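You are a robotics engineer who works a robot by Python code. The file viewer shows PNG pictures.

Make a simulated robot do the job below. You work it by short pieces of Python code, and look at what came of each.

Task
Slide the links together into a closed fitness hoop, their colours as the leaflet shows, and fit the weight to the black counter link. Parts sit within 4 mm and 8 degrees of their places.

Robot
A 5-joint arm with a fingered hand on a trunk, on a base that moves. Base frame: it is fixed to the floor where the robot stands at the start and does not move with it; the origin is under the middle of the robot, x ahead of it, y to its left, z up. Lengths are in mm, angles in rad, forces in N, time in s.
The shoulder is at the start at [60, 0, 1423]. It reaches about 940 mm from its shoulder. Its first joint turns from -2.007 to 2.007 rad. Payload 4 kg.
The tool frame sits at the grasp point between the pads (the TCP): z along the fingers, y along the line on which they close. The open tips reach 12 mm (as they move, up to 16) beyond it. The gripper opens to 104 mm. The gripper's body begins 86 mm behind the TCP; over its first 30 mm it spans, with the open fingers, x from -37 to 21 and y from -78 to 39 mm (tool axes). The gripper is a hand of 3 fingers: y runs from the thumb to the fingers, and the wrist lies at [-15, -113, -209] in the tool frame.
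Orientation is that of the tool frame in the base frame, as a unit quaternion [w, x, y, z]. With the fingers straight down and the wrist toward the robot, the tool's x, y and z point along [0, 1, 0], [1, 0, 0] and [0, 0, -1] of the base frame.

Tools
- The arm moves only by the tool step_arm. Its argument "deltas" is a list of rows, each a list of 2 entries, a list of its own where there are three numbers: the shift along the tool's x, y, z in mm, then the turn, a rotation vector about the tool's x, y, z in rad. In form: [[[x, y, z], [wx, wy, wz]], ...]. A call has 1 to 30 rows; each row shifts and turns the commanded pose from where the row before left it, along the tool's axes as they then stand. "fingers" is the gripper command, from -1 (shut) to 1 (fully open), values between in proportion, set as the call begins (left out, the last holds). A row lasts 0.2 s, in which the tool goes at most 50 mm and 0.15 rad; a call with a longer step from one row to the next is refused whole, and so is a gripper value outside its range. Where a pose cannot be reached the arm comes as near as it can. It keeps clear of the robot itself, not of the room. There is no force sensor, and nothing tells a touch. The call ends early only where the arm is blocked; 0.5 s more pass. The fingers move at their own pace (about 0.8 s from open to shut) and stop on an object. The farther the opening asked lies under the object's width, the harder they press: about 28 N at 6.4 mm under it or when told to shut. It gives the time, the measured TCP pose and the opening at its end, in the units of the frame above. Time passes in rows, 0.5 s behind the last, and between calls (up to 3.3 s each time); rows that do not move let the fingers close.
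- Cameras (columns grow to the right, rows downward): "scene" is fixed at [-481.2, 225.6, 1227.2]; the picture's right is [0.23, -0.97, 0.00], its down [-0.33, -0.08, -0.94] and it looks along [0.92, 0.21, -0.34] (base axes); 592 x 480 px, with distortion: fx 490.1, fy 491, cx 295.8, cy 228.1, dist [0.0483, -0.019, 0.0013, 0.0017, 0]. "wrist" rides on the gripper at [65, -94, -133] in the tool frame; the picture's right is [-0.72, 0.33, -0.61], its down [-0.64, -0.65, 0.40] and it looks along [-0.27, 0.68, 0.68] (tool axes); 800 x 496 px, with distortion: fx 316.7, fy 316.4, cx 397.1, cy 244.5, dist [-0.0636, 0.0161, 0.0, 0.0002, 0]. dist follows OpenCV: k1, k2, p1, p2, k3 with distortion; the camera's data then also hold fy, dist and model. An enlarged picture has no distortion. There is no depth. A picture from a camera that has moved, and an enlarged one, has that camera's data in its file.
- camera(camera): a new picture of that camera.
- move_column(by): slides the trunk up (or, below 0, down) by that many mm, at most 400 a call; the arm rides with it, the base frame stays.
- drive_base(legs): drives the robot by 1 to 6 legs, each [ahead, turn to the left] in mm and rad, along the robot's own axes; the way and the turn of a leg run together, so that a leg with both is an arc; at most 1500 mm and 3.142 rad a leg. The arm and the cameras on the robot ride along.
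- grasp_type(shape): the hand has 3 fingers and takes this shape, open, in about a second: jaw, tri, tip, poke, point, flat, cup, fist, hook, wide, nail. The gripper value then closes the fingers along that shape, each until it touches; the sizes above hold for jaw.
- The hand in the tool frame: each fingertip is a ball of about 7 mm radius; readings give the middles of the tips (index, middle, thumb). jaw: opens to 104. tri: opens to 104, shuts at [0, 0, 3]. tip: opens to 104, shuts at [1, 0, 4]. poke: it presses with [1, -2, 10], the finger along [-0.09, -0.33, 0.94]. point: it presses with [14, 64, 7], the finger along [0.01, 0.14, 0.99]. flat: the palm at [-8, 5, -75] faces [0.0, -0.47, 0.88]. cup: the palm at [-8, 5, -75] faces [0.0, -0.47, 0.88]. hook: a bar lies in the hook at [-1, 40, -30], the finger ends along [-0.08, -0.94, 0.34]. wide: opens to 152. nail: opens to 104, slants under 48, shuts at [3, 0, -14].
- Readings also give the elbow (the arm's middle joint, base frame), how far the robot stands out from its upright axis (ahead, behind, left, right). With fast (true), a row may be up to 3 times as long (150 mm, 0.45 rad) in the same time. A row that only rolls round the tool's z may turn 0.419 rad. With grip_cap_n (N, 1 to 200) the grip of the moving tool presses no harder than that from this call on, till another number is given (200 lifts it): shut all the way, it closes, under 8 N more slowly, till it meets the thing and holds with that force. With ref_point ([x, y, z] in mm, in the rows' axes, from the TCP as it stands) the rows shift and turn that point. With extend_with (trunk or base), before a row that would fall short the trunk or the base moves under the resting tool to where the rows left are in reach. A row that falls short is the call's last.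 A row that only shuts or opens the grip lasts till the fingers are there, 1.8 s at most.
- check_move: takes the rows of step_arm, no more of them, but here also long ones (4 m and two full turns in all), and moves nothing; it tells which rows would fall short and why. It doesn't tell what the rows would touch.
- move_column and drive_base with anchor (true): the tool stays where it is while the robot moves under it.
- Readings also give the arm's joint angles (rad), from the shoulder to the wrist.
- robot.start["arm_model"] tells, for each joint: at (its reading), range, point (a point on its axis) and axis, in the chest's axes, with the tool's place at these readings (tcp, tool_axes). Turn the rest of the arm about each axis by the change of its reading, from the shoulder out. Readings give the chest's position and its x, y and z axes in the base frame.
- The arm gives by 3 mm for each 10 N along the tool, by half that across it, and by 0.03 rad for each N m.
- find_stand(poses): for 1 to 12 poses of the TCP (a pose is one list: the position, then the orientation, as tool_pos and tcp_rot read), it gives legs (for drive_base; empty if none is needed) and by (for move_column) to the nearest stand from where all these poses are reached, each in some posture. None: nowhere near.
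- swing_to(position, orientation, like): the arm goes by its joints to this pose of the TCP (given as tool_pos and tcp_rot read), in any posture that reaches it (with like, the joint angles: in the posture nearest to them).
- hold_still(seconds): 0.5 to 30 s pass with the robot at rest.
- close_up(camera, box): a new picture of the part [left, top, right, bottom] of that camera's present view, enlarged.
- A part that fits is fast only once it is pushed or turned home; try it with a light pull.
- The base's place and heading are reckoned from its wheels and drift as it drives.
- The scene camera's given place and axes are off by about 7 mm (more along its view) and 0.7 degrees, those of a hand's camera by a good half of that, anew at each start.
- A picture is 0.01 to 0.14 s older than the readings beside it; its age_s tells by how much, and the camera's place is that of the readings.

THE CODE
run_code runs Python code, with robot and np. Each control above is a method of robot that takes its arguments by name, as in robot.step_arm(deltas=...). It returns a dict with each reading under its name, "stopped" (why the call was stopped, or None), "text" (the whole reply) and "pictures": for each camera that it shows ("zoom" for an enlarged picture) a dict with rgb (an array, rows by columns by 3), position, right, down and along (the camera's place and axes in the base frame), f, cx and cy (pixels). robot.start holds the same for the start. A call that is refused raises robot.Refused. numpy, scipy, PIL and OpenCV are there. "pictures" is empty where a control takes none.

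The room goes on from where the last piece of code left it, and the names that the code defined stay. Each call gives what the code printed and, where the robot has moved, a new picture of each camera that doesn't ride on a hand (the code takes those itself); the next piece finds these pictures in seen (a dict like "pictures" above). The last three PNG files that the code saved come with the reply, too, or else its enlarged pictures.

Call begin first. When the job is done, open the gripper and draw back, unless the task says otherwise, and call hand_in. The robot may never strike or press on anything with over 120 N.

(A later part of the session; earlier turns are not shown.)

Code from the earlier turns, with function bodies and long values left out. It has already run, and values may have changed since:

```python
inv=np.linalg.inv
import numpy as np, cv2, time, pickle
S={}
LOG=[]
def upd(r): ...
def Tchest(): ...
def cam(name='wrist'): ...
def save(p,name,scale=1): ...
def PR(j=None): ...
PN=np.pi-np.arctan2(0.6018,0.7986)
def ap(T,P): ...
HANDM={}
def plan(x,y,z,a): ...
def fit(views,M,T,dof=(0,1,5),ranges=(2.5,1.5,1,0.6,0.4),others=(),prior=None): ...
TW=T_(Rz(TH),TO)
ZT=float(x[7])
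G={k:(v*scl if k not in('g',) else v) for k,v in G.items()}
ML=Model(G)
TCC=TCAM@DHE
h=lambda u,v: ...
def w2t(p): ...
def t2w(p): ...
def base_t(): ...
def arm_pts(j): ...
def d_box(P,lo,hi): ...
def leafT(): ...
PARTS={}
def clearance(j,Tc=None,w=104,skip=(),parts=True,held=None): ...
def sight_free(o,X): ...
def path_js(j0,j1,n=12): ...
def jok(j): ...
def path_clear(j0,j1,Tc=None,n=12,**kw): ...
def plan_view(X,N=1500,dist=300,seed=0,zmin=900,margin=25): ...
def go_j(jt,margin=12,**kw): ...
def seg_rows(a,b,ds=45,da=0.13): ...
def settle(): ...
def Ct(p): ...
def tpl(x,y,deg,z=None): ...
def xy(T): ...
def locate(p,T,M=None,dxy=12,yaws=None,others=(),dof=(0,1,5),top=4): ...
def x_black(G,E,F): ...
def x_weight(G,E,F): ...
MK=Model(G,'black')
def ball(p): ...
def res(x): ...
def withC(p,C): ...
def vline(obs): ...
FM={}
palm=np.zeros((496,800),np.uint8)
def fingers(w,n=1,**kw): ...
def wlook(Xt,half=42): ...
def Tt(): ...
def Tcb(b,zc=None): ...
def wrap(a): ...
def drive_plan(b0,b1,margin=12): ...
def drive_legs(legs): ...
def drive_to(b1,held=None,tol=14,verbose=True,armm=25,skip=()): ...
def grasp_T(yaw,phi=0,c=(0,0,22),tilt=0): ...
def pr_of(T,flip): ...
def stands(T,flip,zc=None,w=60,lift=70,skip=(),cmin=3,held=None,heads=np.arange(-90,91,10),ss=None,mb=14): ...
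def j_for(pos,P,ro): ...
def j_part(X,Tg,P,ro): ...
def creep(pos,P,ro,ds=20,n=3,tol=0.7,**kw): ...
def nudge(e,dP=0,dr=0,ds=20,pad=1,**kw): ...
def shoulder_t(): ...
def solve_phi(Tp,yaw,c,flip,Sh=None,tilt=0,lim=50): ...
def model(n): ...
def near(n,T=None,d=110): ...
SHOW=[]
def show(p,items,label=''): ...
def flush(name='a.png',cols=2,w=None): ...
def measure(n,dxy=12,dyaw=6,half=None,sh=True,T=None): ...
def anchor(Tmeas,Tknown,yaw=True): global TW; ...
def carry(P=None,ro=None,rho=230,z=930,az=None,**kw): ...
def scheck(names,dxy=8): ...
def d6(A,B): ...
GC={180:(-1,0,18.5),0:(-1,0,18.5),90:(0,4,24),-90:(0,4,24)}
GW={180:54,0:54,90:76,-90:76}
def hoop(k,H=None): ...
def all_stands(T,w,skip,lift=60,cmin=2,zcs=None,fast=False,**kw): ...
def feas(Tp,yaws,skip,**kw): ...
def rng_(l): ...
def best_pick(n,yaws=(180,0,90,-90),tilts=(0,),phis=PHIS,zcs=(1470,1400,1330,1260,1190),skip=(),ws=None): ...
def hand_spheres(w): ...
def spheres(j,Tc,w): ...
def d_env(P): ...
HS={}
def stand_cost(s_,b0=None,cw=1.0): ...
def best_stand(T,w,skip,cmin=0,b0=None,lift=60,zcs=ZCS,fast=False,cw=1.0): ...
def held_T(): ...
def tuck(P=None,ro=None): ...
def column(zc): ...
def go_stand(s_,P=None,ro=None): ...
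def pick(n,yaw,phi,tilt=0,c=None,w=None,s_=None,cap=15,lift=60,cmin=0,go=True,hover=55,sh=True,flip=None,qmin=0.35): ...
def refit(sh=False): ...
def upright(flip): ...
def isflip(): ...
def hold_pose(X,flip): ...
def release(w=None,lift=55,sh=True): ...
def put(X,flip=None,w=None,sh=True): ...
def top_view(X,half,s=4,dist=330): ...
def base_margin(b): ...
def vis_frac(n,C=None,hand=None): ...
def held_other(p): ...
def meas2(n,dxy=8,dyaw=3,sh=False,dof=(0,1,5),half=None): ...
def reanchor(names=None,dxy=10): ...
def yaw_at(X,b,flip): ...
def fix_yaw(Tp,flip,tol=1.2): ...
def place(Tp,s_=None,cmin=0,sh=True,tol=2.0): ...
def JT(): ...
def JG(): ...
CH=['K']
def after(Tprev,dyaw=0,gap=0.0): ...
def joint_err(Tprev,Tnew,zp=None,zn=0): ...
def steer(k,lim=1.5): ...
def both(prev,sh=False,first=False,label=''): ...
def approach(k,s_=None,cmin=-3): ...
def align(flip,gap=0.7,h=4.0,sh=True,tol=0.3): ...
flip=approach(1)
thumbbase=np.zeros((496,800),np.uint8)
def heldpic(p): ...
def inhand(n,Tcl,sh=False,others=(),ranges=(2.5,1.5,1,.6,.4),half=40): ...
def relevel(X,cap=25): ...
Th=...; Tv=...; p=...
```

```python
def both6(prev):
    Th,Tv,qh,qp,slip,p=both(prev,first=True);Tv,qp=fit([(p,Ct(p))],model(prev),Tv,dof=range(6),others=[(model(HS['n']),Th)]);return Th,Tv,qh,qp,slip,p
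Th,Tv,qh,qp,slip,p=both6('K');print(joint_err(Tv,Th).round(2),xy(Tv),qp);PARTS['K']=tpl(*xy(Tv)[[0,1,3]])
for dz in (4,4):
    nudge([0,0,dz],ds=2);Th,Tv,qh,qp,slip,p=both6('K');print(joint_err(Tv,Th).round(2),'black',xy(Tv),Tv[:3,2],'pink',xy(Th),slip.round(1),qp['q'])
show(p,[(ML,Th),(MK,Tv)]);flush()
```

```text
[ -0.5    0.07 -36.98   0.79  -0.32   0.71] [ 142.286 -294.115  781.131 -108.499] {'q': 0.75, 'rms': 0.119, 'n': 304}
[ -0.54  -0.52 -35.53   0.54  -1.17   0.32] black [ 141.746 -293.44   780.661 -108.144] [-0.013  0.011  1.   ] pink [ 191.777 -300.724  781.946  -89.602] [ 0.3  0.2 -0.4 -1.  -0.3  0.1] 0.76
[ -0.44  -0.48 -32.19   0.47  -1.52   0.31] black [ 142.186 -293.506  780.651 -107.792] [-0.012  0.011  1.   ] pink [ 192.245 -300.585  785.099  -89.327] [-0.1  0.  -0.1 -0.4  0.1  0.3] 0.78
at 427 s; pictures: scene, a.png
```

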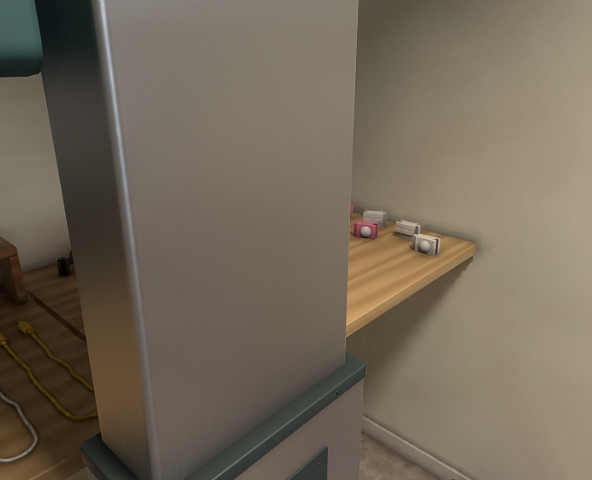

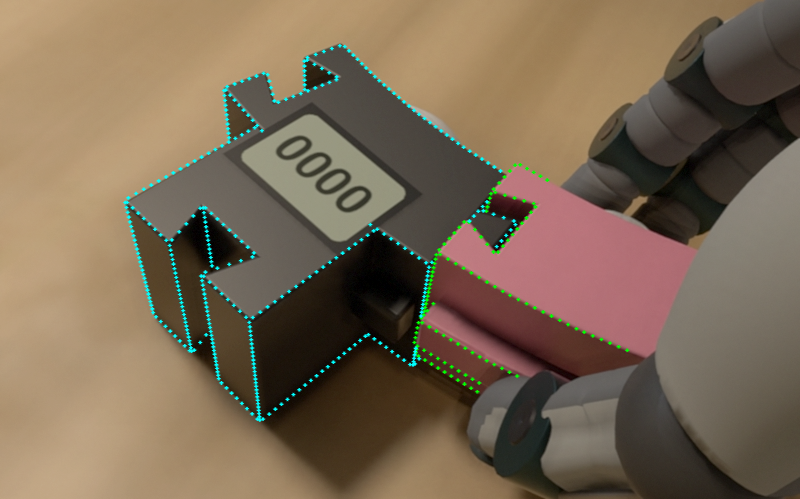

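```python
nudge([0,0,-6.5],ds=2);Th,Tv,qh,qp,slip,p=both6('K');print(joint_err(Tv,Th).round(2),xy(Tv),xy(Th))
PARTS['K']=tpl(*xy(Tv)[[0,1,3]])
T1=release(w=50,lift=60,sh=False);CH.append('P1')
def chain_view(names,sh=True):
    X=np.mean([PARTS[n][:3,3] for n in names],0)+[0,0,20];p=wlook(X,25+20*len(names));C=Ct(p);out={}
    for n in names:
        T,q=locate(p,PARTS[n],model(n),dxy=4,yaws=np.radians([-3,0,3]),others=near(n),top=2);T,q=fit([(p,C)],model(n),T,dof=(0,1,2,5),ranges=(1,.6,.4),others=near(n));out[n]=(T,q)
    if sh: show(p,[(model(n),out[n][0]) for n in names])
    return out,p
fingers(104);v=plan_view((167,-297),margin=30,N=2500,dist=260);go_j(v[0]);settle()
o,p=chain_view(['K','P1']);print({k:(xy(v[0]),v[1]) for k,v in o.items()},joint_err(o['K'][0],o['P1'][0],0).round(2));SHOW.append(cv2.resize(p['rgb'],(800,499)));flush()
```

```text
[ -0.59   0.66 -37.03  -0.52   0.64   0.73] [ 141.468 -293.347  779.89  -107.774] [ 192.705 -300.86   780.435  -90.287]
 released P1 [ 191.5 -300.7  -89.6] shift [-1.5  0.1  0.7] 0.77
{'K': (array([ 141.781, -293.426,  781.357, -107.362]), {'q': 0.69, 'rms': 0.134, 'n': 298}), 'P1': (array([ 191.997, -300.63 ,  780.443,  -89.236]), {'q': 0.81, 'rms': 0.107, 'n': 225})} [-0.13 -0.38 -0.91  0.13  0.    0.  ]
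at 440 s; pictures: scene, a.png
```

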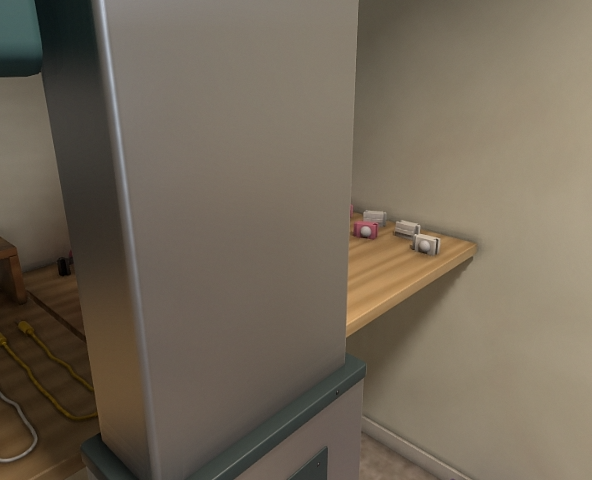

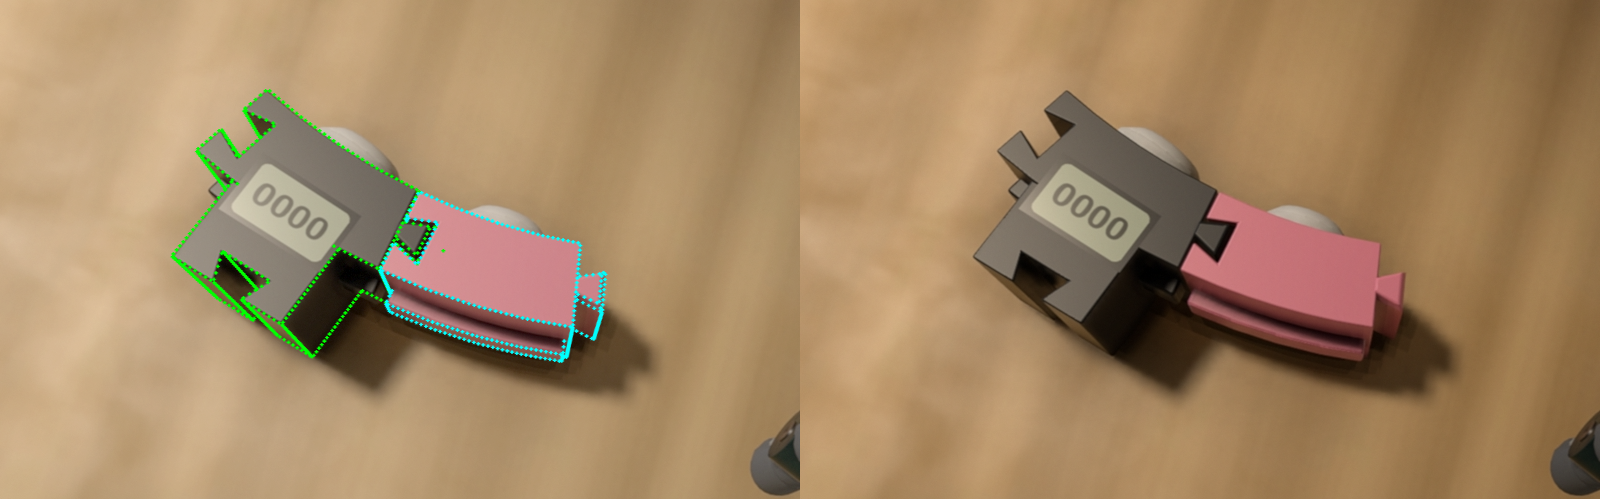

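```python
PARTS['K']=tpl(*xy(o['K'][0])[[0,1,3]]);PARTS['P1']=tpl(*xy(o['P1'][0])[[0,1,3]])
lib=r'''
GC[90]=GC[-90]=(-2.6,4,23)
CAP=13
def flat(T): return tpl(*xy(T)[[0,1,3]])
def both(prev,Tg=None,first=False):
    n=HS['n'];C=Tt()@TCC;Th=C@HS['Tcl'];Tp=PARTS[prev] if Tg is None else Tg
    X=((Th@JG())[:3,3]+[0,0,18]+Tp[:3,3]+[0,0,20])/2
    p=wlook(X,46+max(0,Th[2,3]-ZT)*0.3);C=Ct(p)
    Tcl,qh=fit([(heldpic(p),np.eye(4))],model(n),HS['Tcl'],dof=range(6),ranges=(2.5,1.5,1,.6,.4),others=[(model(prev),inv(C)@Tp)])
    slip=d6(HS['Tcl'],Tcl)
    if qh['q']>0.3: HS['Tcl']=Tcl
    oth=near(prev)+[(model(n),C@Tcl)];Tp=flat(Tp)
    T1,qp=fit([(p,C)],model(prev),Tp,dof=(0,1,2,5),ranges=(2,1.2,.7,.4),others=oth)
    if first or qp['q']<0.6:
        T2,q=locate(p,Tp,model(prev),dxy=5,yaws=np.radians([-2,0,2]),others=oth,top=2)
        T2,q=fit([(p,C)],model(prev),T2,dof=(0,1,2,5),ranges=(1.5,1,.7,.4),others=oth)
        if q['q']>qp['q']: T1,qp=T2,q
    return C@Tcl,T1,qh,qp,slip,p
def align(flip,gap=1.5,h=3.0,sh=False,verbose=False):
    prev=CH[-1];Tp=after(PARTS[prev],0,gap);Tv=None
    j,P,ro,T=hold_pose([Tp[0,3],Tp[1,3],ZT+G['H']+h+4],flip);creep(T[:3,3],P,ro,n=1);nrot=0
    for it in range(10):
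        Th,Tv,qh,qp,slip,p=both(prev,Tv,first=it==0);e=joint_err(Tv,Th)
        if verbose: print('  joint',e.round(2),qh['q'],qh['n'],qp['q'],qp['n'])
        if min(qh['q'],qp['q'])<0.35 or qp['n']<40: show(p,[(model(HS['n']),Th),(model(prev),Tv)],'?');raise RuntimeError('poor fit %s %s'%(qh,qp))
        d=np.array([0,gap,h])-e[:3];tilt=np.abs(e[4:]).max()
        if abs(d[0])<0.4 and abs(d[1])<0.45 and -1.8<d[2]<1.5 and (tilt<1.0 or nrot>=2): break
        dw=(Tv@JT())[:3,:3]@d
        if tilt>0.8 and nrot<2:
            nrot+=1;P0,r0=PR();P,ro=upright(flip);ro=float(np.clip(ro,-2.99,2.99))
            j=j_part(Th[:3,3]+dw+[0,0,1],inv(held_T()),P,ro);pos=(inv(TW)@Tchest()@arm_pts(j)[3])[:3,3];nudge(pos-Tt()[:3,3],P-P0,ro-r0)
        else: nudge(dw*(0.75 if np.abs(d).max()<1.5 else 1))
    print('  aligned',e.round(2),'its',it+1,qh['q'],qp['q'],qp['n'])
    if sh: show(p,[(model(HS['n']),Th),(model(prev),Tv)],'aligned')
    return e,Tv
def lower(e,Tv,sh=True):
    prev=CH[-1];H=G['H'];Tcl0=HS['Tcl'].copy()
    for goal in (-2.5,-9,-20,-31,-H-1.0):
        d=np.array([0,0,goal-e[2]])
        if goal<-10: d[:2]=np.clip(np.array([0,0.5])-e[:2],-0.5,0.5)*0.6
        nudge((Tv@JT())[:3,:3]@d,ds=2.5)
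        Th,Tv,qh,qp,slip,p=both(prev,Tv);e=joint_err(Tv,Th);tot=d6(Tcl0,HS['Tcl'])
        if np.abs(tot[3:5]).max()>3.0 or tot[2]>2.0 or e[2]>goal+2.6:
            print('  caught at',goal,e.round(2),'slip',tot.round(1),qh['q'],qp['q']);show(p,[(model(HS['n']),Th),(model(prev),Tv)],'caught');return False,e,Tv
    print('  seated',e.round(2),'slip',tot.round(1),'prev moved',(xy(Tv)-xy(PARTS[prev]))[[0,1,3]].round(1),qh['q'],qp['q'])
    return True,e,Tv
def finish(k,Tv,w=47):
    prev=CH[-1];n=HS['n'];PARTS[prev]=flat(Tv)
    release(w=w,lift=52,sh=False);CH.append(n)
    o,p=chain_view([prev,n]);e=joint_err(o[prev][0],o[n][0],0)
    for m in (prev,n):
        if o[m][1]['q']>0.5: PARTS[m]=flat(o[m][0])
    D=inv(hoop(k))@PARTS[n];print('DONE',k,n,'joint',e[:4].round(2),[o[m][1]['q'] for m in o],'off the circle',xy(D)[[0,1,3]].round(1))
def insert(k,s_=None,cmin=-3,w=47):
    flip=approach(k,s_,cmin)
    e,Tv=align(flip);ok,e,Tv=lower(e,Tv)
    if not ok: HS['Tv']=Tv;raise RuntimeError('caught')
    finish(k,Tv,w)
def ins_opts(k,yaws=(180,),phis=range(-30,31,5),cmin=-2):
    Tp=after(PARTS[CH[-1]],steer(k),0.4);out={}
    for yaw in yaws:
        for phi in phis:
            s_=best_stand(Tp@grasp_T(yaw,phi,GC[yaw]),46,(CH[-1],),cmin=cmin,fast=True,b0=np.array([-50,-100,0.]))
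            if s_: out[yaw,phi]=s_
    return out
def pick_opts(n,yaws=(180,0,90,-90),phis=range(-35,36,5),tilts=(0,),cmin=0,zcs=(1460,1400,1330,1260,1190),ws=None):
    out={}
    for yaw in yaws:
        for tilt in tilts:
            for phi in phis:
                s_=best_stand(PARTS[n]@grasp_T(yaw,phi,GC[yaw],tilt),(ws or GW)[yaw],(n,),cmin=cmin,fast=True,zcs=zcs)
                if s_: out[yaw,phi,tilt]=s_
    return out
def desc(s_): return '%s zc%d f%d s%d cl%.0f(%s) c%.0f'%(s_['b'].round(),s_['zc'],s_['flip'],s_['s'],s_['cl'][0],s_['cl'][1],s_['cost'])
def listopts(o,n=5,pen=lambda k:0.2*abs(k[1])+(0.5*k[2] if len(k)>2 else 0)):
    for k in sorted(o,key=lambda k:o[k]['cost']+pen(k))[:n]: print('   ',k,desc(o[k]))
def stage(phi,spots=((125,-130),(140,-90),(140,-180)),yaw=180,sh=False):
    """set the held link down so that it can be taken with the grasp (yaw, phi)"""
    best=None;Tg=inv(held_T())
    for X in spots:
        for psi in range(-180,180,10):
            Tp=tpl(X[0],X[1],psi)
            b=best_stand(Tp@grasp_T(yaw,phi,GC[yaw]),GW[yaw],(),cmin=8,fast=True,zcs=(1400,))
            if not b: continue
            a=best_stand(Tp@Tg,HS['w'],(),cmin=8,fast=True,zcs=(1400,))
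            if not a: continue
            c=a['cost']+stand_cost(b,a['b'])
            if best is None or c<best[0]: best=(c,Tp,a,b)
    print('stage at',xy(best[1])[[0,1,3]],desc(best[2]),desc(best[3]))
    place(best[1],s_=best[2],tol=5,sh=sh)
'''
open('lib13.py','w').write(lib); exec(lib)
src=open('lib10.py').read().replace("cap=15","cap=13").replace("HS={}\n","");open('lib10.py','w').write(src)
keepplace=place;exec(src);place=keepplace
print('insert 2');listopts(ins_opts(2,(180,0)),8)
for n in ('V1','V5'): print(n);listopts(pick_opts(n,tilts=(0,8)),6)
save(np.zeros((8,8,3),np.uint8),'a.png')
```

```text
insert 2
    (0, 5) [-5. 48.  0.] zc1400 f0 s270 cl45(leaf) c3
    (0, 10) [-48.  27.   0.] zc1400 f0 s270 cl45(K) c3
    (180, 10) [15. 16.  0.] zc1400 f1 s470 cl41(K) c3
    (180, 15) [-8. -7.  0.] zc1400 f1 s470 cl36(leaf) c2
    (0, 15) [-88.   5.   0.] zc1400 f0 s270 cl43(K) c2
    (180, 20) [  2. -59.   0.] zc1400 f1 s430 cl21(strut) c1
    (0, 20) [-123.  -18.    0.] zc1400 f0 s270 cl41(K) c2
    (0, 0) [ 15. 142.   0.] zc1400 f0 s350 cl44(leaf) c7
V1
    (0, -15, 0) [-56. -21.   0.] zc1400 f0 s510 cl22(back) c1
    (0, -20, 0) [-38.  42.   0.] zc1400 f0 s510 cl22(back) c0
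    (0, -10, 0) [-70. -91.   0.] zc1400 f0 s510 cl22(back) c3
    (0, -5, 0) [  -0. -174.    0.] zc1400 f0 s430 cl19(leaf) c4
    (0, -25, 0) [-19.  98.   0.] zc1400 f0 s510 cl22(back) c2
    (0, -30, 0) [  1. 148.   0.] zc1400 f0 s510 cl23(back) c3
V5
at 440 s; pictures: a.png
```

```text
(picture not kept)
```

```python
t0=time.time()
try:
    pick('V1',0,-15);stage(13,sh=True)
finally: flush();print(time.time()-t0)
```

```text
pick V1 stand [-51. -23.   0.] zc 1400 flip 0 s 505 clear (22.468774422831643, 'back')
base [-52.321 -23.856  -0.783] asked [-51.094 -22.667   0.   ] margin 106
 seen off by [-0.7  3.4  0.5] 0.66
 phi -15.0 clear (22.464658105787066, 'back')
 closed 35.9 moved [ 2.  -0.4 -1.4  0.2  0.4  1.3] 0.68
 lifted 35.6 slip [-0.  -0.   0.2  1.3  0.5  0. ] 0.73
stage at [ 140. -180.  140.] [-19. -26.   0.] zc1400 f1 s310 cl47(K) c1 [-293.  -47.    0.] zc1400 f0 s270 cl46(K) c5
place stand [-19. -26.   0.] zc 1400 flip 1 s 310 clear (46.946227747527594, 'K')
base [-18.928 -27.158   0.163] asked [-18.867 -26.124   0.   ] margin 74
 anchored on P2 [ 0.6 -1.5 -0.7] 0.58
 yaw off by 1.6
 released V1 [ 139.3 -180.6  140.8] shift [-0.6  0.6 -0.3] 0.71
91.33326268196106
at 479 s; pictures: scene, a.png
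```

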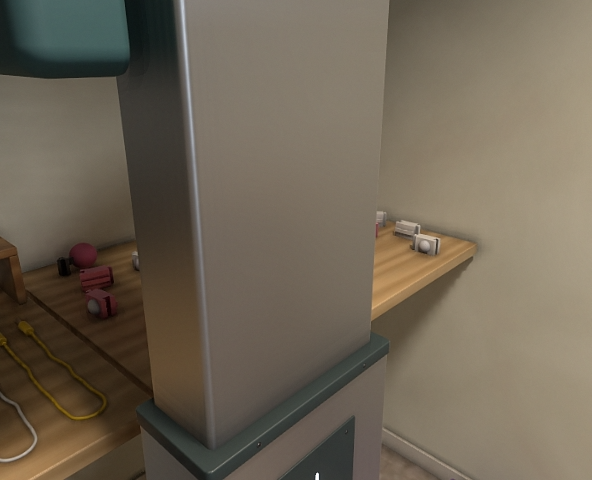

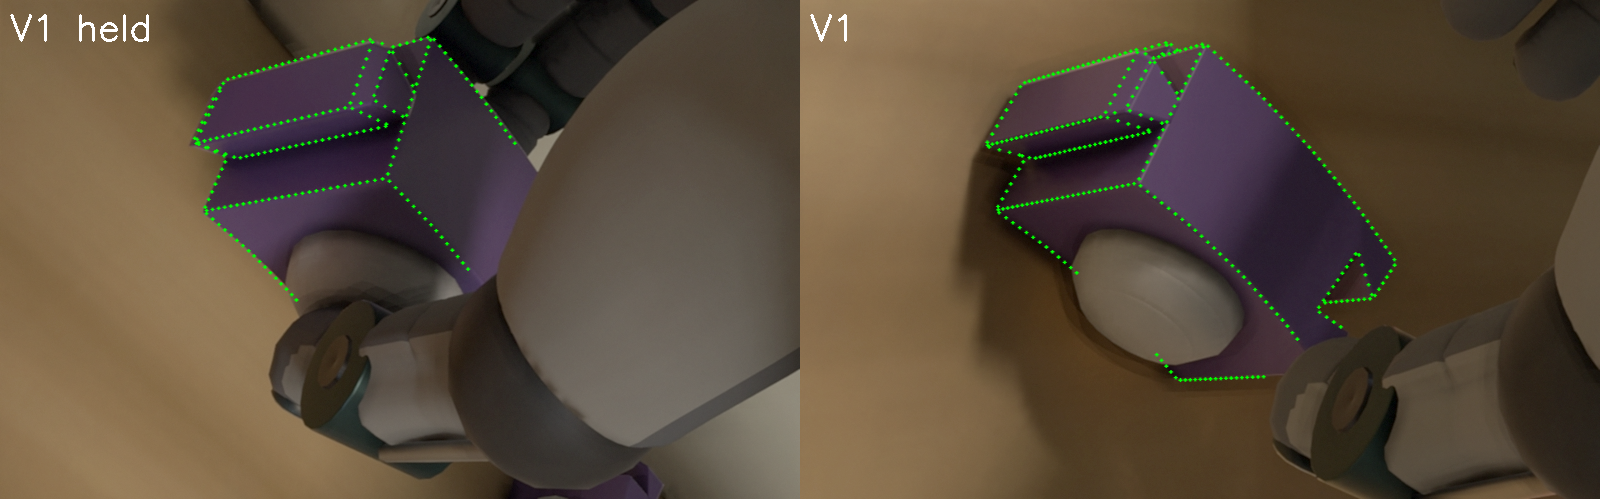

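```python
t0=time.time()
try:
    pick('V1',180,13,sh=False);insert(2)
finally: flush();print(time.time()-t0)
```

```text
pick V1 stand [-291.  -55.    0.] zc 1400 flip 0 s 265 clear (45.43467972569492, 'K')
base [-290.943  -54.947   -0.1  ] asked [-291.117  -54.887    0.   ] margin 337
 seen off by [ 2.   1.5 -0.3] 0.76
 phi 13.5 clear (45.06189317205359, 'K')
 closed 36.3 moved [ 4.6  0.8 -1.   0.1 -0.1  1.2] 0.81
 lifted 33.6 slip [-0.8  0.4  0.6 -0.8 -0.2  0.8] 0.83
insert stand [-17.  54.   0.] zc 1400 flip 1 s 520 clear (41.38866923806323, 'K') steer 0.75
base [-9.165 62.209 -0.102] asked [-17.124  53.871   0.   ] margin 64
 anchored on P1 [-2.6  0.7  0.6] 0.85
 yaw off by -4.5
 yaw off by -0.2
 anchored on P1 [-0.5 -0.4 -0.1] 0.87
 yaw off by 2.8
 yaw off by -0.3
  aligned [-0.06  1.18  3.03 -0.03  0.   -0.13] its 9 0.76 0.81 275
  seated [  0.42   0.31 -36.24  -0.89  -0.2   -0.36] slip [ 0.  -0.   0.6 -0.2 -0.2  0.8] prev moved [1.4 1.6 1.8] 0.94 0.82
 released V1 [ 244.5 -289.2  -71. ] shift [ 0.6  0.8 -0.6] 0.77
DONE 2 V1 joint [-0.37  0.66 -0.7  -1.43] [0.82, 0.84] off the circle [-0.5  5.2  1.1]
146.53440260887146
at 534 s; pictures: scene, a.png
```

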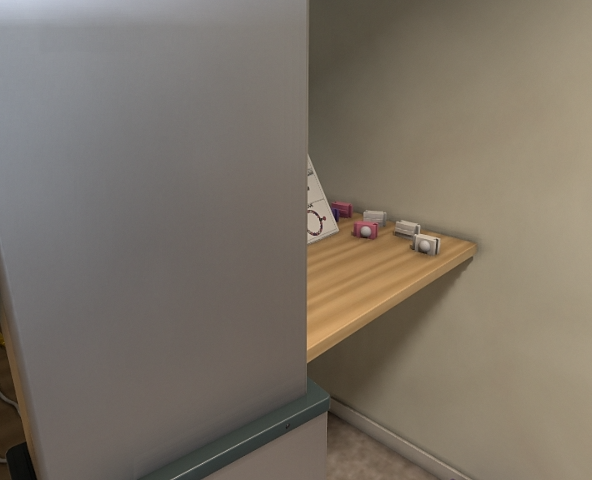

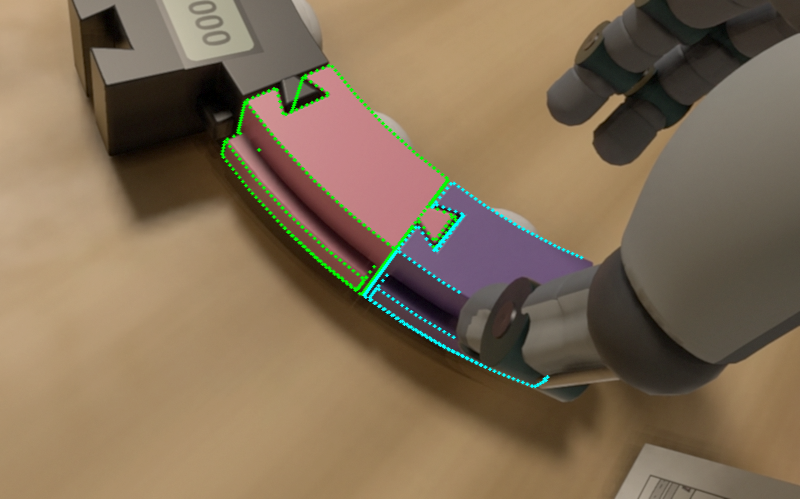

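```python
def tiny(): save(np.zeros((8,8,3),np.uint8),'a.png')
print('insert 3');listopts(ins_opts(3,(180,)),5);listopts(ins_opts(3,(0,)),3)
for n in ('P5','W1','P3','P2'): print(n);listopts(pick_opts(n,tilts=(0,8),cmin=-2),6)
T4=after(after(PARTS['V1']));
for phi in range(-30,31,5):
    s_=best_stand(T4@grasp_T(180,phi,GC[180]),46,(),cmin=-30,fast=True);print(4,phi,s_ and desc(s_))
tiny()
```

```text
insert 3
    (180, -10) [ 15. 204.   0.] zc1190 f1 s630 cl1(leaf) c37
P5
    (-90, -10, 8) [ -42. -171.    0.] zc1400 f1 s470 cl3(W1) c27
    (-90, 5, 8) [   4. -300.    0.] zc1400 f1 s430 cl4(W1) c29
    (-90, -5, 8) [  -9. -216.    0.] zc1400 f1 s430 cl2(leaf) c30
    (90, 0, 0) [ -39. -291.    0.] zc1400 f0 s270 cl-1(W1) c36
    (-90, 10, 8) [ -15. -353.    0.] zc1400 f1 s470 cl4(W1) c31
    (90, -5, 0) [ -45. -241.    0.] zc1400 f0 s270 cl-1(W1) c36
W1
    (0, 30, 0) [ 13. 153.   0.] zc1400 f0 s390 cl22(plate) c2
    (0, 35, 0) [ 11. 105.   0.] zc1400 f0 s350 cl21(plate) c1
    (0, 25, 0) [ 24. 206.   0.] zc1400 f0 s430 cl22(plate) c4
    (0, 25, 8) [  2. 154.   0.] zc1400 f0 s430 cl18(plate) c2
    (0, 20, 0) [ 23. 297.   0.] zc1400 f0 s510 cl22(plate) c8
    (0, 30, 8) [ -6. 103.   0.] zc1400 f0 s390 cl17(plate) c2
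P3
    (-90, -10, 0) [-36. -26.   0.] zc1400 f1 s470 cl40(P4) c2
    (90, 0, 0) [ -60. -126.    0.] zc1400 f0 s270 cl41(P4) c4
    (90, -5, 0) [-66. -77.   0.] zc1400 f0 s270 cl42(P4) c3
    (90, -10, 0) [-68. -28.   0.] zc1400 f0 s270 cl43(P4) c3
    (-90, -15, 0) [-27.   5.   0.] zc1400 f1 s470 cl39(P4) c2
    (90, -15, 0) [-67.  18.   0.] zc1400 f0 s270 cl43(P4) c2
P2
    (-90, -10, 0) [-43.  37.   0.] zc1400 f1 s390 cl64(leaf) c1
    (-90, -15, 0) [-26.  52.   0.] zc1400 f1 s390 cl58(leaf) c1
    (90, 0, 0) [-179.    2.    0.] zc1400 f0 s270 cl56(P3) c4
    (90, -5, 0) [-161.   48.    0.] zc1400 f0 s270 cl55(P3) c3
    (-90, -20, 0) [-7. 63.  0.] zc1400 f1 s390 cl53(leaf) c1
    (90, -10, 0) [-140.   92.    0.] zc1400 f0 s270 cl54(P3) c3
4 -30 None
4 -25 [ 38. 212.   0.] zc1190 f1 s630 cl-8(leaf) c48
4 -20 [ 22. 166.   0.] zc1260 f1 s590 cl-9(leaf) c49
4 -15 [  9. 118.   0.] zc1330 f1 s550 cl-8(leaf) c41
4 -10 [ 1. 67.  0.] zc1400 f1 s510 cl-13(leaf) c48
4 -5 None
4 0 None
4 5 None
4 10 [-50. -75.   0.] zc1400 f1 s470 cl-13(leaf) c50
4 15 [ -56. -107.    0.] zc1400 f1 s470 cl-7(leaf) c41
4 20 [ -56. -136.    0.] zc1400 f1 s470 cl-11(leaf) c49
4 25 [ -52. -162.    0.] zc1400 f1 s470 cl-18(leaf) c60
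4 30 [  -5. -185.    0.] zc1400 f1 s430 cl-18(leaf) c60
at 534 s; pictures: a.png
```

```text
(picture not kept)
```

```python
for sh_ in [(-12,12),(-20,10),(-20,20),(-10,25),(-28,20)]:
    out=[]
    for k in (3,4,5):
        T=plan(sh_[0],sh_[1],0,0)@hoop(k,(189,-135,-106.5));o={}
        keep=dict(PARTS);[PARTS.pop(n) for n in ('K','P1','V1','P5','W1')]
        for phi in range(-25,26,5):
            s_=best_stand(T@grasp_T(180,phi,GC[180]),46,(),cmin=-5,fast=True,b0=np.array([-30,0,0.]))
            if s_: o[phi]=s_
        PARTS.clear();PARTS.update(keep)
        b=min(o,key=lambda p:o[p]['cost']) if o else None;out.append((k,b,o and desc(o[b])))
    print(sh_,*out,sep='\n    ')
tiny()
```

```text
(-12, 12)
    (3, -10, '[ 21. 181.   0.] zc1260 f1 s590 cl13(leaf) c17')
    (4, 15, '[-70. -97.   0.] zc1400 f1 s470 cl5(leaf) c22')
    (5, 15, '[ -29. -154.    0.] zc1400 f1 s430 cl21(P2) c3')
(-20, 10)
    (3, -10, '[ 13. 179.   0.] zc1260 f1 s590 cl20(leaf) c8')
    (4, 15, '[-78. -99.   0.] zc1400 f1 s470 cl11(leaf) c12')
    (5, 10, '[ -41. -129.    0.] zc1400 f1 s430 cl15(leaf) c8')
(-20, 20)
    (3, -10, '[ 13. 189.   0.] zc1260 f1 s590 cl22(leaf) c8')
    (4, -20, '[ 18. 150.   0.] zc1330 f1 s550 cl15(leaf) c10')
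    (5, 10, '[ -41. -119.    0.] zc1400 f1 s430 cl12(P2) c11')
(-10, 25)
    (3, -10, '[ 23. 194.   0.] zc1260 f1 s590 cl16(leaf) c12')
    (4, 10, '[-62. -52.   0.] zc1400 f1 s470 cl9(leaf) c15')
    (5, 10, '[ -31. -114.    0.] zc1400 f1 s430 cl19(P2) c2')
(-28, 20)
    (3, 10, '[-54.  -4.   0.] zc1400 f1 s470 cl19(leaf) c1')
    (4, 15, '[ -47. -100.    0.] zc1400 f1 s430 cl19(leaf) c2')
    (5, 10, '[ -49. -119.    0.] zc1400 f1 s430 cl5(P2) c21')
at 534 s; pictures: a.png
```

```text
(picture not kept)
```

```python
src=open('lib10.py').read()
src=src.replace("flip=None,qmin=0.35):","flip=None,qmin=0.35,skip=()):").replace("w,(n,),cmin=cmin);flip=s_['flip']","w,(n,)+skip,cmin=cmin);flip=s_['flip']").replace("skip=(n,'table'))","skip=(n,'table')+skip)")
i=src.index("def place(");src=src[:i];open('lib10.py','w').write(src);exec(src)
lib=r'''
def nbrs(n):
    i=CH.index(n);return tuple(CH[j%len(CH)] for j in (i-1,i+1) if 0<=j<len(CH) or len(CH)==20)
def survey(names,dist=290,group=3,sh=True,dxy=6,ref=None):
    """measure links in groups from above"""
    fingers(104);out={}
    for i in range(0,len(names),group):
        g=names[i:i+group];X=np.mean([PARTS[n][:3,3] for n in g],0)
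        for sd in range(4):
            v=plan_view(X[:2],margin=25,N=1800,dist=dist+20*sd,seed=sd)
            if v is None: continue
            C=inv(TW)@Tchest()@arm_pts(v[0])[3]@TCC
            if min(vis_frac(n,C,104) for n in g)>0.9: break
        go_j(v[0]);settle()
        if ref and i==0: reanchor(ref)
        for n in g:
            T,q,p=meas2(n,dxy=dxy,dyaw=6);out[n]=(T,q['q'],p)
            if q['q']>0.5: PARTS[n]=T
            else: print('poor fit',n,q)
        if sh:
            p=wlook(X+[0,0,20],30+22*len(g));show(p,[(model(n),PARTS[n]) for n in g])
    return out
def report(H=None):
    for i,n in enumerate(CH):
        D=inv(hoop(i,H))@PARTS[n];e=joint_err(PARTS[CH[i-1]],PARTS[n],0) if i or len(CH)==20 else np.zeros(6)
        print('%2d %-4s radial %5.1f along %5.1f yaw %5.1f | joint %5.2f %5.2f bend %5.2f'%(i,n,*xy(D)[[0,1,3]],e[0],e[1],e[3]))
'''
open('lib14.py','w').write(lib); exec(lib)
try:
    pick('P1',180,22,lift=0,skip=nbrs('P1'),sh=False)
    d=np.array([-22,14,0.]);nudge(d,ds=3);refit()
    for n in ('K','V1'): PARTS[n]=plan(*d,0)@PARTS[n]
    release(w=48,sh=False)
    survey(CH,ref=['P2']);report((189-22,-135+14,-106.5))
finally: flush()
```

```text
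pick P1 stand [-13.  45. -10.] zc 1400 flip 1 s 505 clear (75.3647897514262, 'leaf')
base [-13.44   45.202  -9.123] asked [-13.128  45.44  -10.   ] margin 65
 seen off by [ 1.1 -0.4  0.1] 0.83
 phi 22.1 clear (75.20389127556862, 'leaf')
 closed 34.5 moved [ 1.9  0.5  0.6  0.6  0.2 -0.1] 0.89
 lifted 34.8 slip [ 0.3  0.1  0.1  0.5 -0.2 -0.9] 0.88
 released P1 [ 172.2 -285.9  -89.7] shift [-1.1  0.4  0. ] 0.89
 anchored on P2 [1.3 2.4 0.7] 0.65
 0 K    radial   3.3 along  -0.4 yaw   0.9 | joint  0.00  0.00 bend  0.00
 1 P1   radial   3.1 along  -1.1 yaw  -1.7 | joint -0.15  0.22 bend -2.58
 2 V1   radial   5.3 along  -1.7 yaw  -4.7 | joint  0.00  0.65 bend -3.03
at 561 s; pictures: scene, a.png
```

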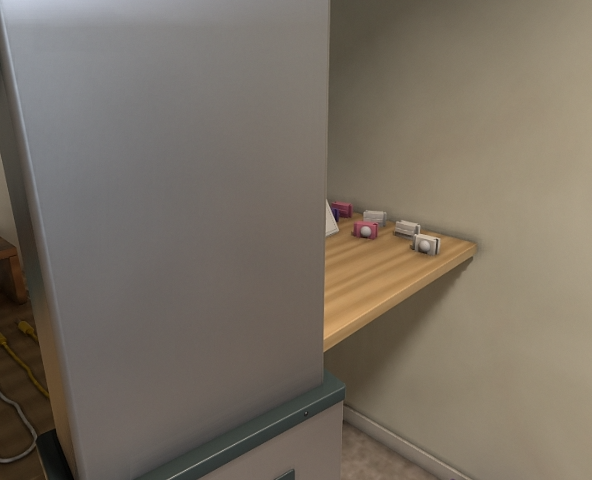

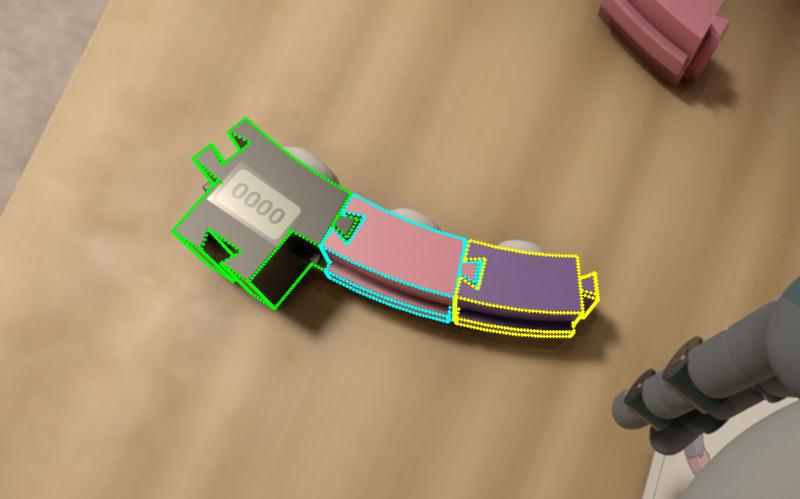

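```python
fingers(2);go_j(j_for([120,-120,ZT+70],PN,0));settle()
im=cam()['rgb'];a_=cv2.GaussianBlur(im.astype(np.float32),(0,0),1);m=((a_[...,0]<1.6*a_[...,2])|(a_[...,0]<1.15*a_[...,1])|(a_[...,0]<30)).astype(np.uint8)*255
roi=np.zeros_like(m);cv2.fillPoly(roi,[np.array([(330,300),(400,190),(490,168),(540,230),(540,330),(420,400),(330,380)])],255)
m=cv2.morphologyEx(m&roi,cv2.MORPH_CLOSE,np.ones((5,5),np.uint8));m=cv2.morphologyEx(m,cv2.MORPH_OPEN,np.ones((3,3),np.uint8))|palm
cs=cv2.findContours(m,cv2.RETR_EXTERNAL,cv2.CHAIN_APPROX_NONE)[0];m=np.zeros_like(m);cv2.drawContours(m,[max(cs,key=len)],-1,255,-1)
FM[2]=im;HANDM[2]=cv2.dilate(m,np.ones((5,5),np.uint8));HANDM['T2']=HANDM[2]
v=im.copy();cv2.drawContours(v,cv2.findContours(HANDM[2],cv2.RETR_EXTERNAL,cv2.CHAIN_APPROX_NONE)[0],-1,(0,255,0),1);SHOW.append(cv2.resize(v,(800,499)))
print(S['fingertips'])
lib=r'''
TIP=np.array([6,8,4.])
def poke_j(Xtip,d,P=np.pi):
    """index fingertip at Xtip, tool x along d"""
    Tc=inv(TW)@Tchest();dc=Tc[:3,:3].T@d;pos=np.array(Xtip,float);ro=0;j=None
    for it in range(6):
        j=j_for(pos,P,ro)
        if j is None: return None
        T=Tc@arm_pts(j)[3];x=T[:3,0];e=np.arctan2(x[0]*d[1]-x[1]*d[0],x[:2]@d[:2])
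        ro=float(np.clip(np.radians(wrap(np.degrees(ro-e))),-2.95,2.95));j=j_for(pos,P,ro);T=Tc@arm_pts(j)[3];pos=pos+np.array(Xtip)-ap(T,TIP[None])[0]
    return j_for(pos,P,ro)
def poke(n,dist,y=0,sh=False,tol=0.45,zt=18.0,xs=None,cmin=1):
    """move link n radially by dist (+ outward)"""
    sg=np.sign(dist);T0_=PARTS[n].copy();d=T0_[:3,0]*sg
    xs=xs if xs is not None else (-21.2 if sg>0 else (G['kx'] if n=='K' else 17.9))
    if sg>0: y=0
    X=ap(T0_,np.array([[xs-sg*(7+4.5),y,zt]]))[0];j=poke_j(X,d)
    if not jok(j): raise RuntimeError('poke out of reach %s'%j)
    cl=clearance(j,w=2,skip=('table',n)+nbrs(n))
    if cl[0]<cmin: raise RuntimeError('poke too near %s'%(cl,))
    if S['grip_width']>6: fingers(2)
    P,ro=PR(j);pos=(inv(TW)@Tchest()@arm_pts(j)[3])[:3,3]
    go_j(j_for(pos+[0,0,42],P,ro),margin=6);settle()
    T1,q,p=meas2(n,dxy=6,dyaw=3)
    if q['q']<0.45: show(p,[(model(n),T1)],'?');raise RuntimeError('link not seen')
    pos=pos+T1[:3,3]-T0_[:3,3];creep(pos,P,ro,n=2,ds=15,tol=1.2)
    T2,q,p=meas2(n,dxy=3,dyaw=0);T1=T2 if q['q']>0.5 else T1;Tn=T1;Cref=Ct(p)
    gap=(ap(inv(T1)@Tt(),TIP[None])[0][0]-xs)*-sg-7;moved=0;step=gap+abs(dist)*0.8-1.0
    for it in range(8):
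        nudge(d*step,ds=1.5,pad=1)
        p=wlook(Tn[:3,3]+[0,0,20],42);Tg=plan(*(d*(max(moved,0)+(step*0.7 if it else abs(dist)*0.7))),0)@T1
        Tn,q=locate(p,Tg,model(n),dxy=4,yaws=np.radians([-3,0,3]),others=[],top=2);moved=(Tn[:3,3]-T1[:3,3])@d
        if q['q']<0.4: print(' lost',q);break
        if abs(dist)-moved<tol: break
        step=float(np.clip((abs(dist)-moved)*0.85,0.4,4))
    if sh: show(p,[(model(n),Tn)],'poke')
    nudge(-d*3);nudge([0,0,45],ds=20)
    PARTS[n]=flat(T0_@inv(T1)@Tn);print(' poked',n,'asked %.1f moved %.1f'%(dist,moved*sg),'turn %.1f'%wrap(xy(Tn)[3]-xy(T1)[3]),'steps',it+1)
'''
open('lib15.py','w').write(lib); exec(lib)
try:
    poke('V1',-3.5,y=14,sh=True);survey(CH,ref=['P2']);report((189-22,-135+14,-106.5))
finally: flush(cols=3,w=560)
```

```text
[[4.5, 43.0, 7.0], [-11.1, -0.4, 0.8], [1.9, 10.1, -3.0]]
Traceback (most recent call last):
  File "code63", line 50, in <module>
    poke('V1',-3.5,y=14,sh=True);survey(CH,ref=['P2']);report((189-22,-135+14,-106.5))
    ~~~~^^^^^^^^^^^^^^^^^^^^^^^^
RuntimeError: link not seen
at 579 s; pictures: scene, a.png
```

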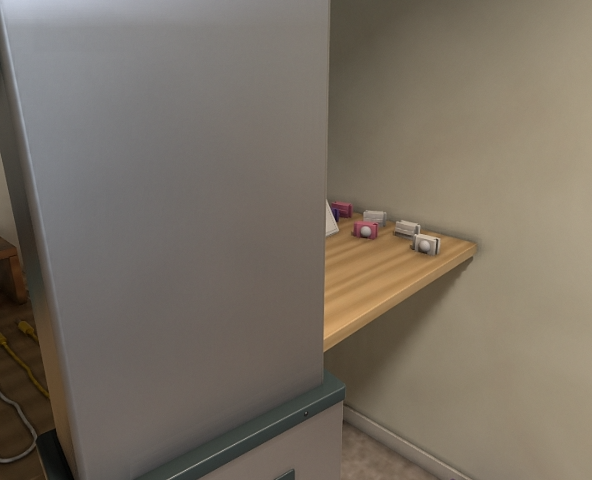

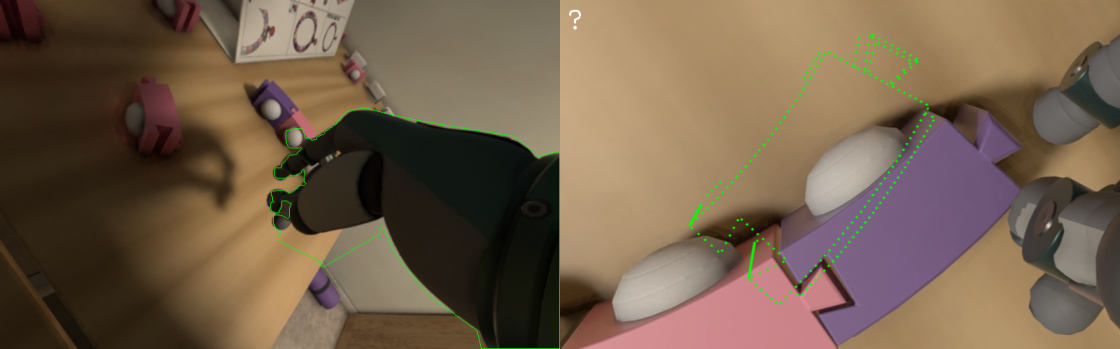

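```python
def showlog(n):
    for l in LOG[-n:]:
        extra=[x for x in l['text'].split('\n') if not x.split(':')[0] in ('time_s','tool_pos','tcp_rot','grip_width','shape','fingertips','joint angles','elbow','trunk travel left (down, up)','robot x, y, heading','stands out','chest position','chest axes',"joints allow a turn about the tool's z of")]
        print(l['time_s'],w2t(l['tool_pos'])[0].round(),l['joint angles'],l['grip_width'],l['fingertips'],extra)
showlog(8)
p=wlook(PARTS['P1'][:3,3]+[0,0,20],90);show(p,[(model(n),PARTS[n]) for n in CH]);flush();print(xy(PARTS['V1']))
```

```text
561.0 [ 263. -376.  908.] [0.829, 1.281, 0.0, 1.508, 0.0, 0.513, -2.21] 102.8 [[6.5, 56.0, 3.9], [-10.6, 58.4, 3.9], [0.0, -59.1, 2.0]] []
561.5 [ 264. -376.  909.] [0.829, 1.281, 0.0, 1.51, 0.0, 0.508, -2.21] 102.8 [[6.5, 56.0, 3.9], [-10.6, 58.4, 3.9], [0.0, -59.1, 2.0]] []
567.0 [ 264. -376.  909.] [0.829, 1.281, 0.0, 1.508, 0.0, 0.508, -2.211] 21.8 [[5.2, 48.2, 6.6], [-11.0, 4.8, 4.2], [1.2, -4.5, 2.7]] []
572.9 [ 120. -124.  848.] [1.042, 1.766, 0.0, 2.313, 0.0, -1.585, 0.002] 20.0 [[4.5, 43.0, 7.0], [-11.1, -0.4, 0.8], [1.9, 10.1, -3.0]] []
573.6 [ 120. -124.  848.] [1.042, 1.766, 0.0, 2.313, 0.0, -1.583, 0.0] 20.0 [[4.5, 43.0, 7.0], [-11.1, -0.4, 0.8], [1.9, 10.1, -3.0]] []
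574.5 [ 120. -124.  848.] [1.042, 1.766, 0.0, 2.313, 0.0, -1.583, 0.0] 20.0 [[4.5, 43.0, 7.0], [-11.1, -0.4, 0.8], [1.9, 10.1, -3.0]] []
578.0 [ 241. -313.  851.] [0.815, 1.367, 0.0, 1.644, 0.0, 0.133, -1.248] 19.8 [[4.5, 43.0, 7.0], [-11.1, -0.4, 0.8], [1.9, 10.1, -3.0]] []
578.7 [ 241. -313.  851.] [0.815, 1.367, 0.0, 1.644, 0.0, 0.129, -1.248] 19.8 [[4.5, 43.0, 7.0], [-11.1, -0.4, 0.8], [1.9, 10.1, -3.0]] []
[ 221.668 -280.608  781.295  -75.206]
at 581 s; pictures: a.png
```

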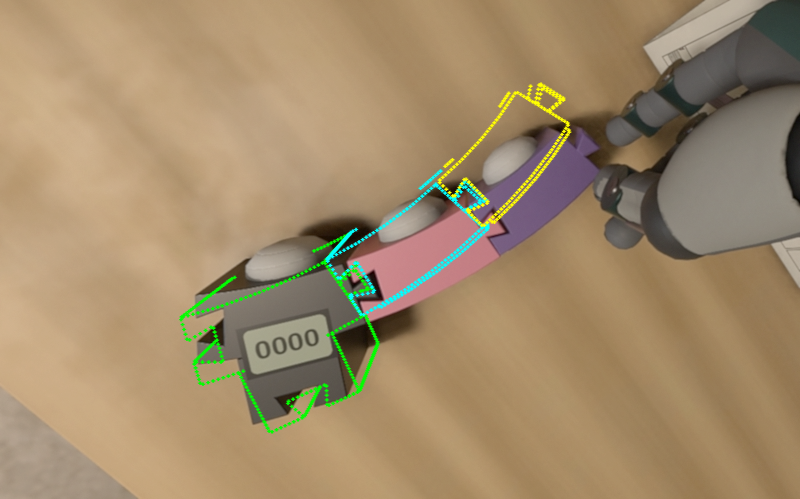

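```python
def fingers(w,n=1,**kw):
    free='grip_cap_n' not in kw
    kw.setdefault('grip_cap_n',200)
    for it in range(3):
        r=upd(robot.step_arm(deltas=[[[0,0,0],[0,0,0]]]*n,fingers=float(np.clip(w/52-1,-1,1)),**kw))
        y=np.array(S['fingertips'])[:,1]*[1,1,-1]
        if not free or np.abs(y-(w/2+7)).max()<4.5: return r
        print(' fingers uneven',w,S['fingertips'])
        if it==0: settle();continue
        upd(robot.step_arm(deltas=[[[0,0,0],[0,0,0]]],fingers=float(np.clip((max(y)*2-14+12)/52-1,-1,1)),**kw))
    raise RuntimeError('fingers do not follow')
nudge([0,0,50]);fingers(104);print(S['fingertips'])
fingers(6);print(S['fingertips'],S['time_s'])
go_j(j_for([120,-120,ZT+70],PN+0.3,0));settle()
im=cam()['rgb'];print(S['fingertips'])
m=palm.copy()|cv2.dilate(thumbbase,np.ones((5,5),np.uint8));cv2.fillPoly(m,[np.array([(366,318),(372,298),(385,272),(400,245),(425,210),(480,175),(520,220),(480,350),(430,378),(400,360),(375,345)])],255)
FM.pop(2);FM[6]=im;HANDM[6]=m;HANDM['T6']=m
v=im.copy();cv2.drawContours(v,cv2.findContours(m,cv2.RETR_EXTERNAL,cv2.CHAIN_APPROX_NONE)[0],-1,(0,255,0),1);SHOW.append(cv2.resize(v[150:400,250:650],(800,499)))
D=PARTS['K']@plan(0,0,0,np.radians(-9))@inv(PARTS['K']);D=plan(1,-3,0,0)@D
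for n in CH: PARTS[n]=D@PARTS[n]
survey(CH,ref=['P2'],dxy=9);report((189-22,-135+14,-106.5));flush()
```

```text
[[5.6, 57.9, 2.4], [-11.2, 58.5, 4.3], [0.4, -60.1, 1.7]]
[[5.4, 7.2, 3.5], [-11.0, 7.9, 3.2], [0.5, -7.4, 1.0]] 588.0
[[6.1, 10.1, 3.7], [-10.8, 10.3, 4.4], [-0.2, -10.9, 3.3]]
 anchored on P2 [-1.8 -0.6 -0.4] 0.73
 0 K    radial   1.5 along   4.3 yaw  -9.7 | joint  0.00  0.00 bend  0.00
 1 P1   radial  12.3 along   1.8 yaw -12.8 | joint -0.22  0.55 bend -3.07
 2 V1   radial  24.5 along  -5.2 yaw -16.0 | joint -0.03  0.34 bend -3.20
at 604 s; pictures: scene, a.png
```

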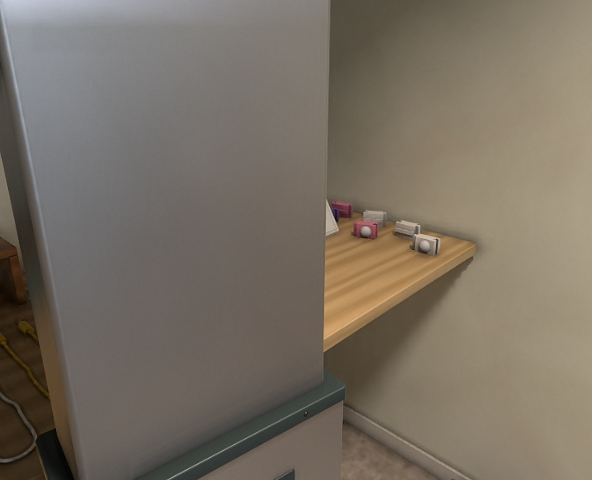

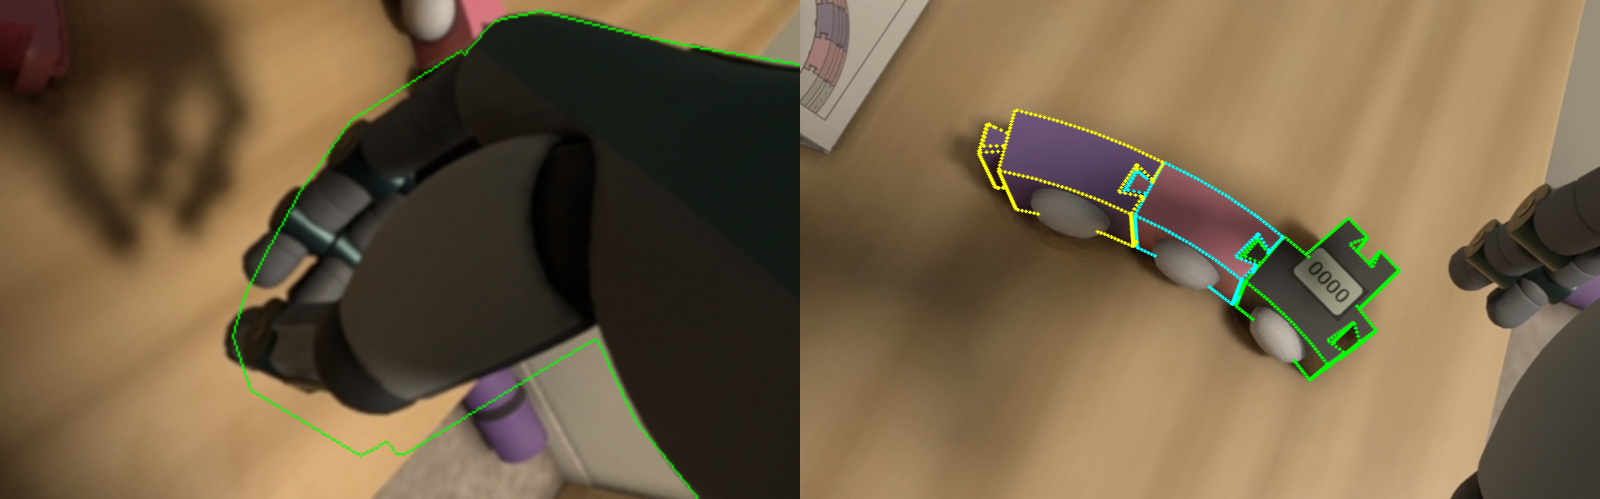

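```python
src=open('lib15.py').read().replace("TIP=np.array([6,8,4.])","TIP=np.array([6,10,3.7])").replace("w=2,skip","w=6,skip").replace("if S['grip_width']>6: fingers(2)","if S['grip_width']>12: fingers(6)")
src=src.replace("step=gap+abs(dist)*0.8-1.0","step=gap+min(abs(dist)*0.8,4)-1.0").replace("else abs(dist)*0.7)","else min(abs(dist)*0.7,3))").replace("for it in range(8):\n        nudge","for it in range(14):\n        nudge").replace("Tg=plan(*(d*(max(moved,0)+(step*0.7 if it else min(abs(dist)*0.7,3)))),0)@T1","Tg=plan(*(d*(step*0.7 if it else min(abs(dist)*0.7,3))),0)@Tn")
open('lib15.py','w').write(src);exec(src)
HOOPT=(189-22,-135+14,-106.5)
try:
    poke('V1',-20,y=6,sh=True)
    PARTS['P1']=PARTS['V1']@inv(after(np.eye(4),1.5));PARTS['K']=PARTS['P1']@inv(after(np.eye(4),1.5))
    survey(CH,ref=['P2'],dxy=8);report(HOOPT)
finally: flush()
```

```text
poked V1 asked -20.0 moved -20.4 turn 16.1 steps 6
 anchored on P2 [ 1.7 -0.4  0.2] 0.7
 0 K    radial   1.4 along   1.1 yaw  -4.7 | joint  0.00  0.00 bend  0.00
 1 P1   radial   4.3 along   0.3 yaw  -1.3 | joint -0.23  0.29 bend  3.35
 2 V1   radial   4.5 along  -1.1 yaw  -0.3 | joint -0.47  0.05 bend  1.04
at 624 s; pictures: scene, a.png
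```

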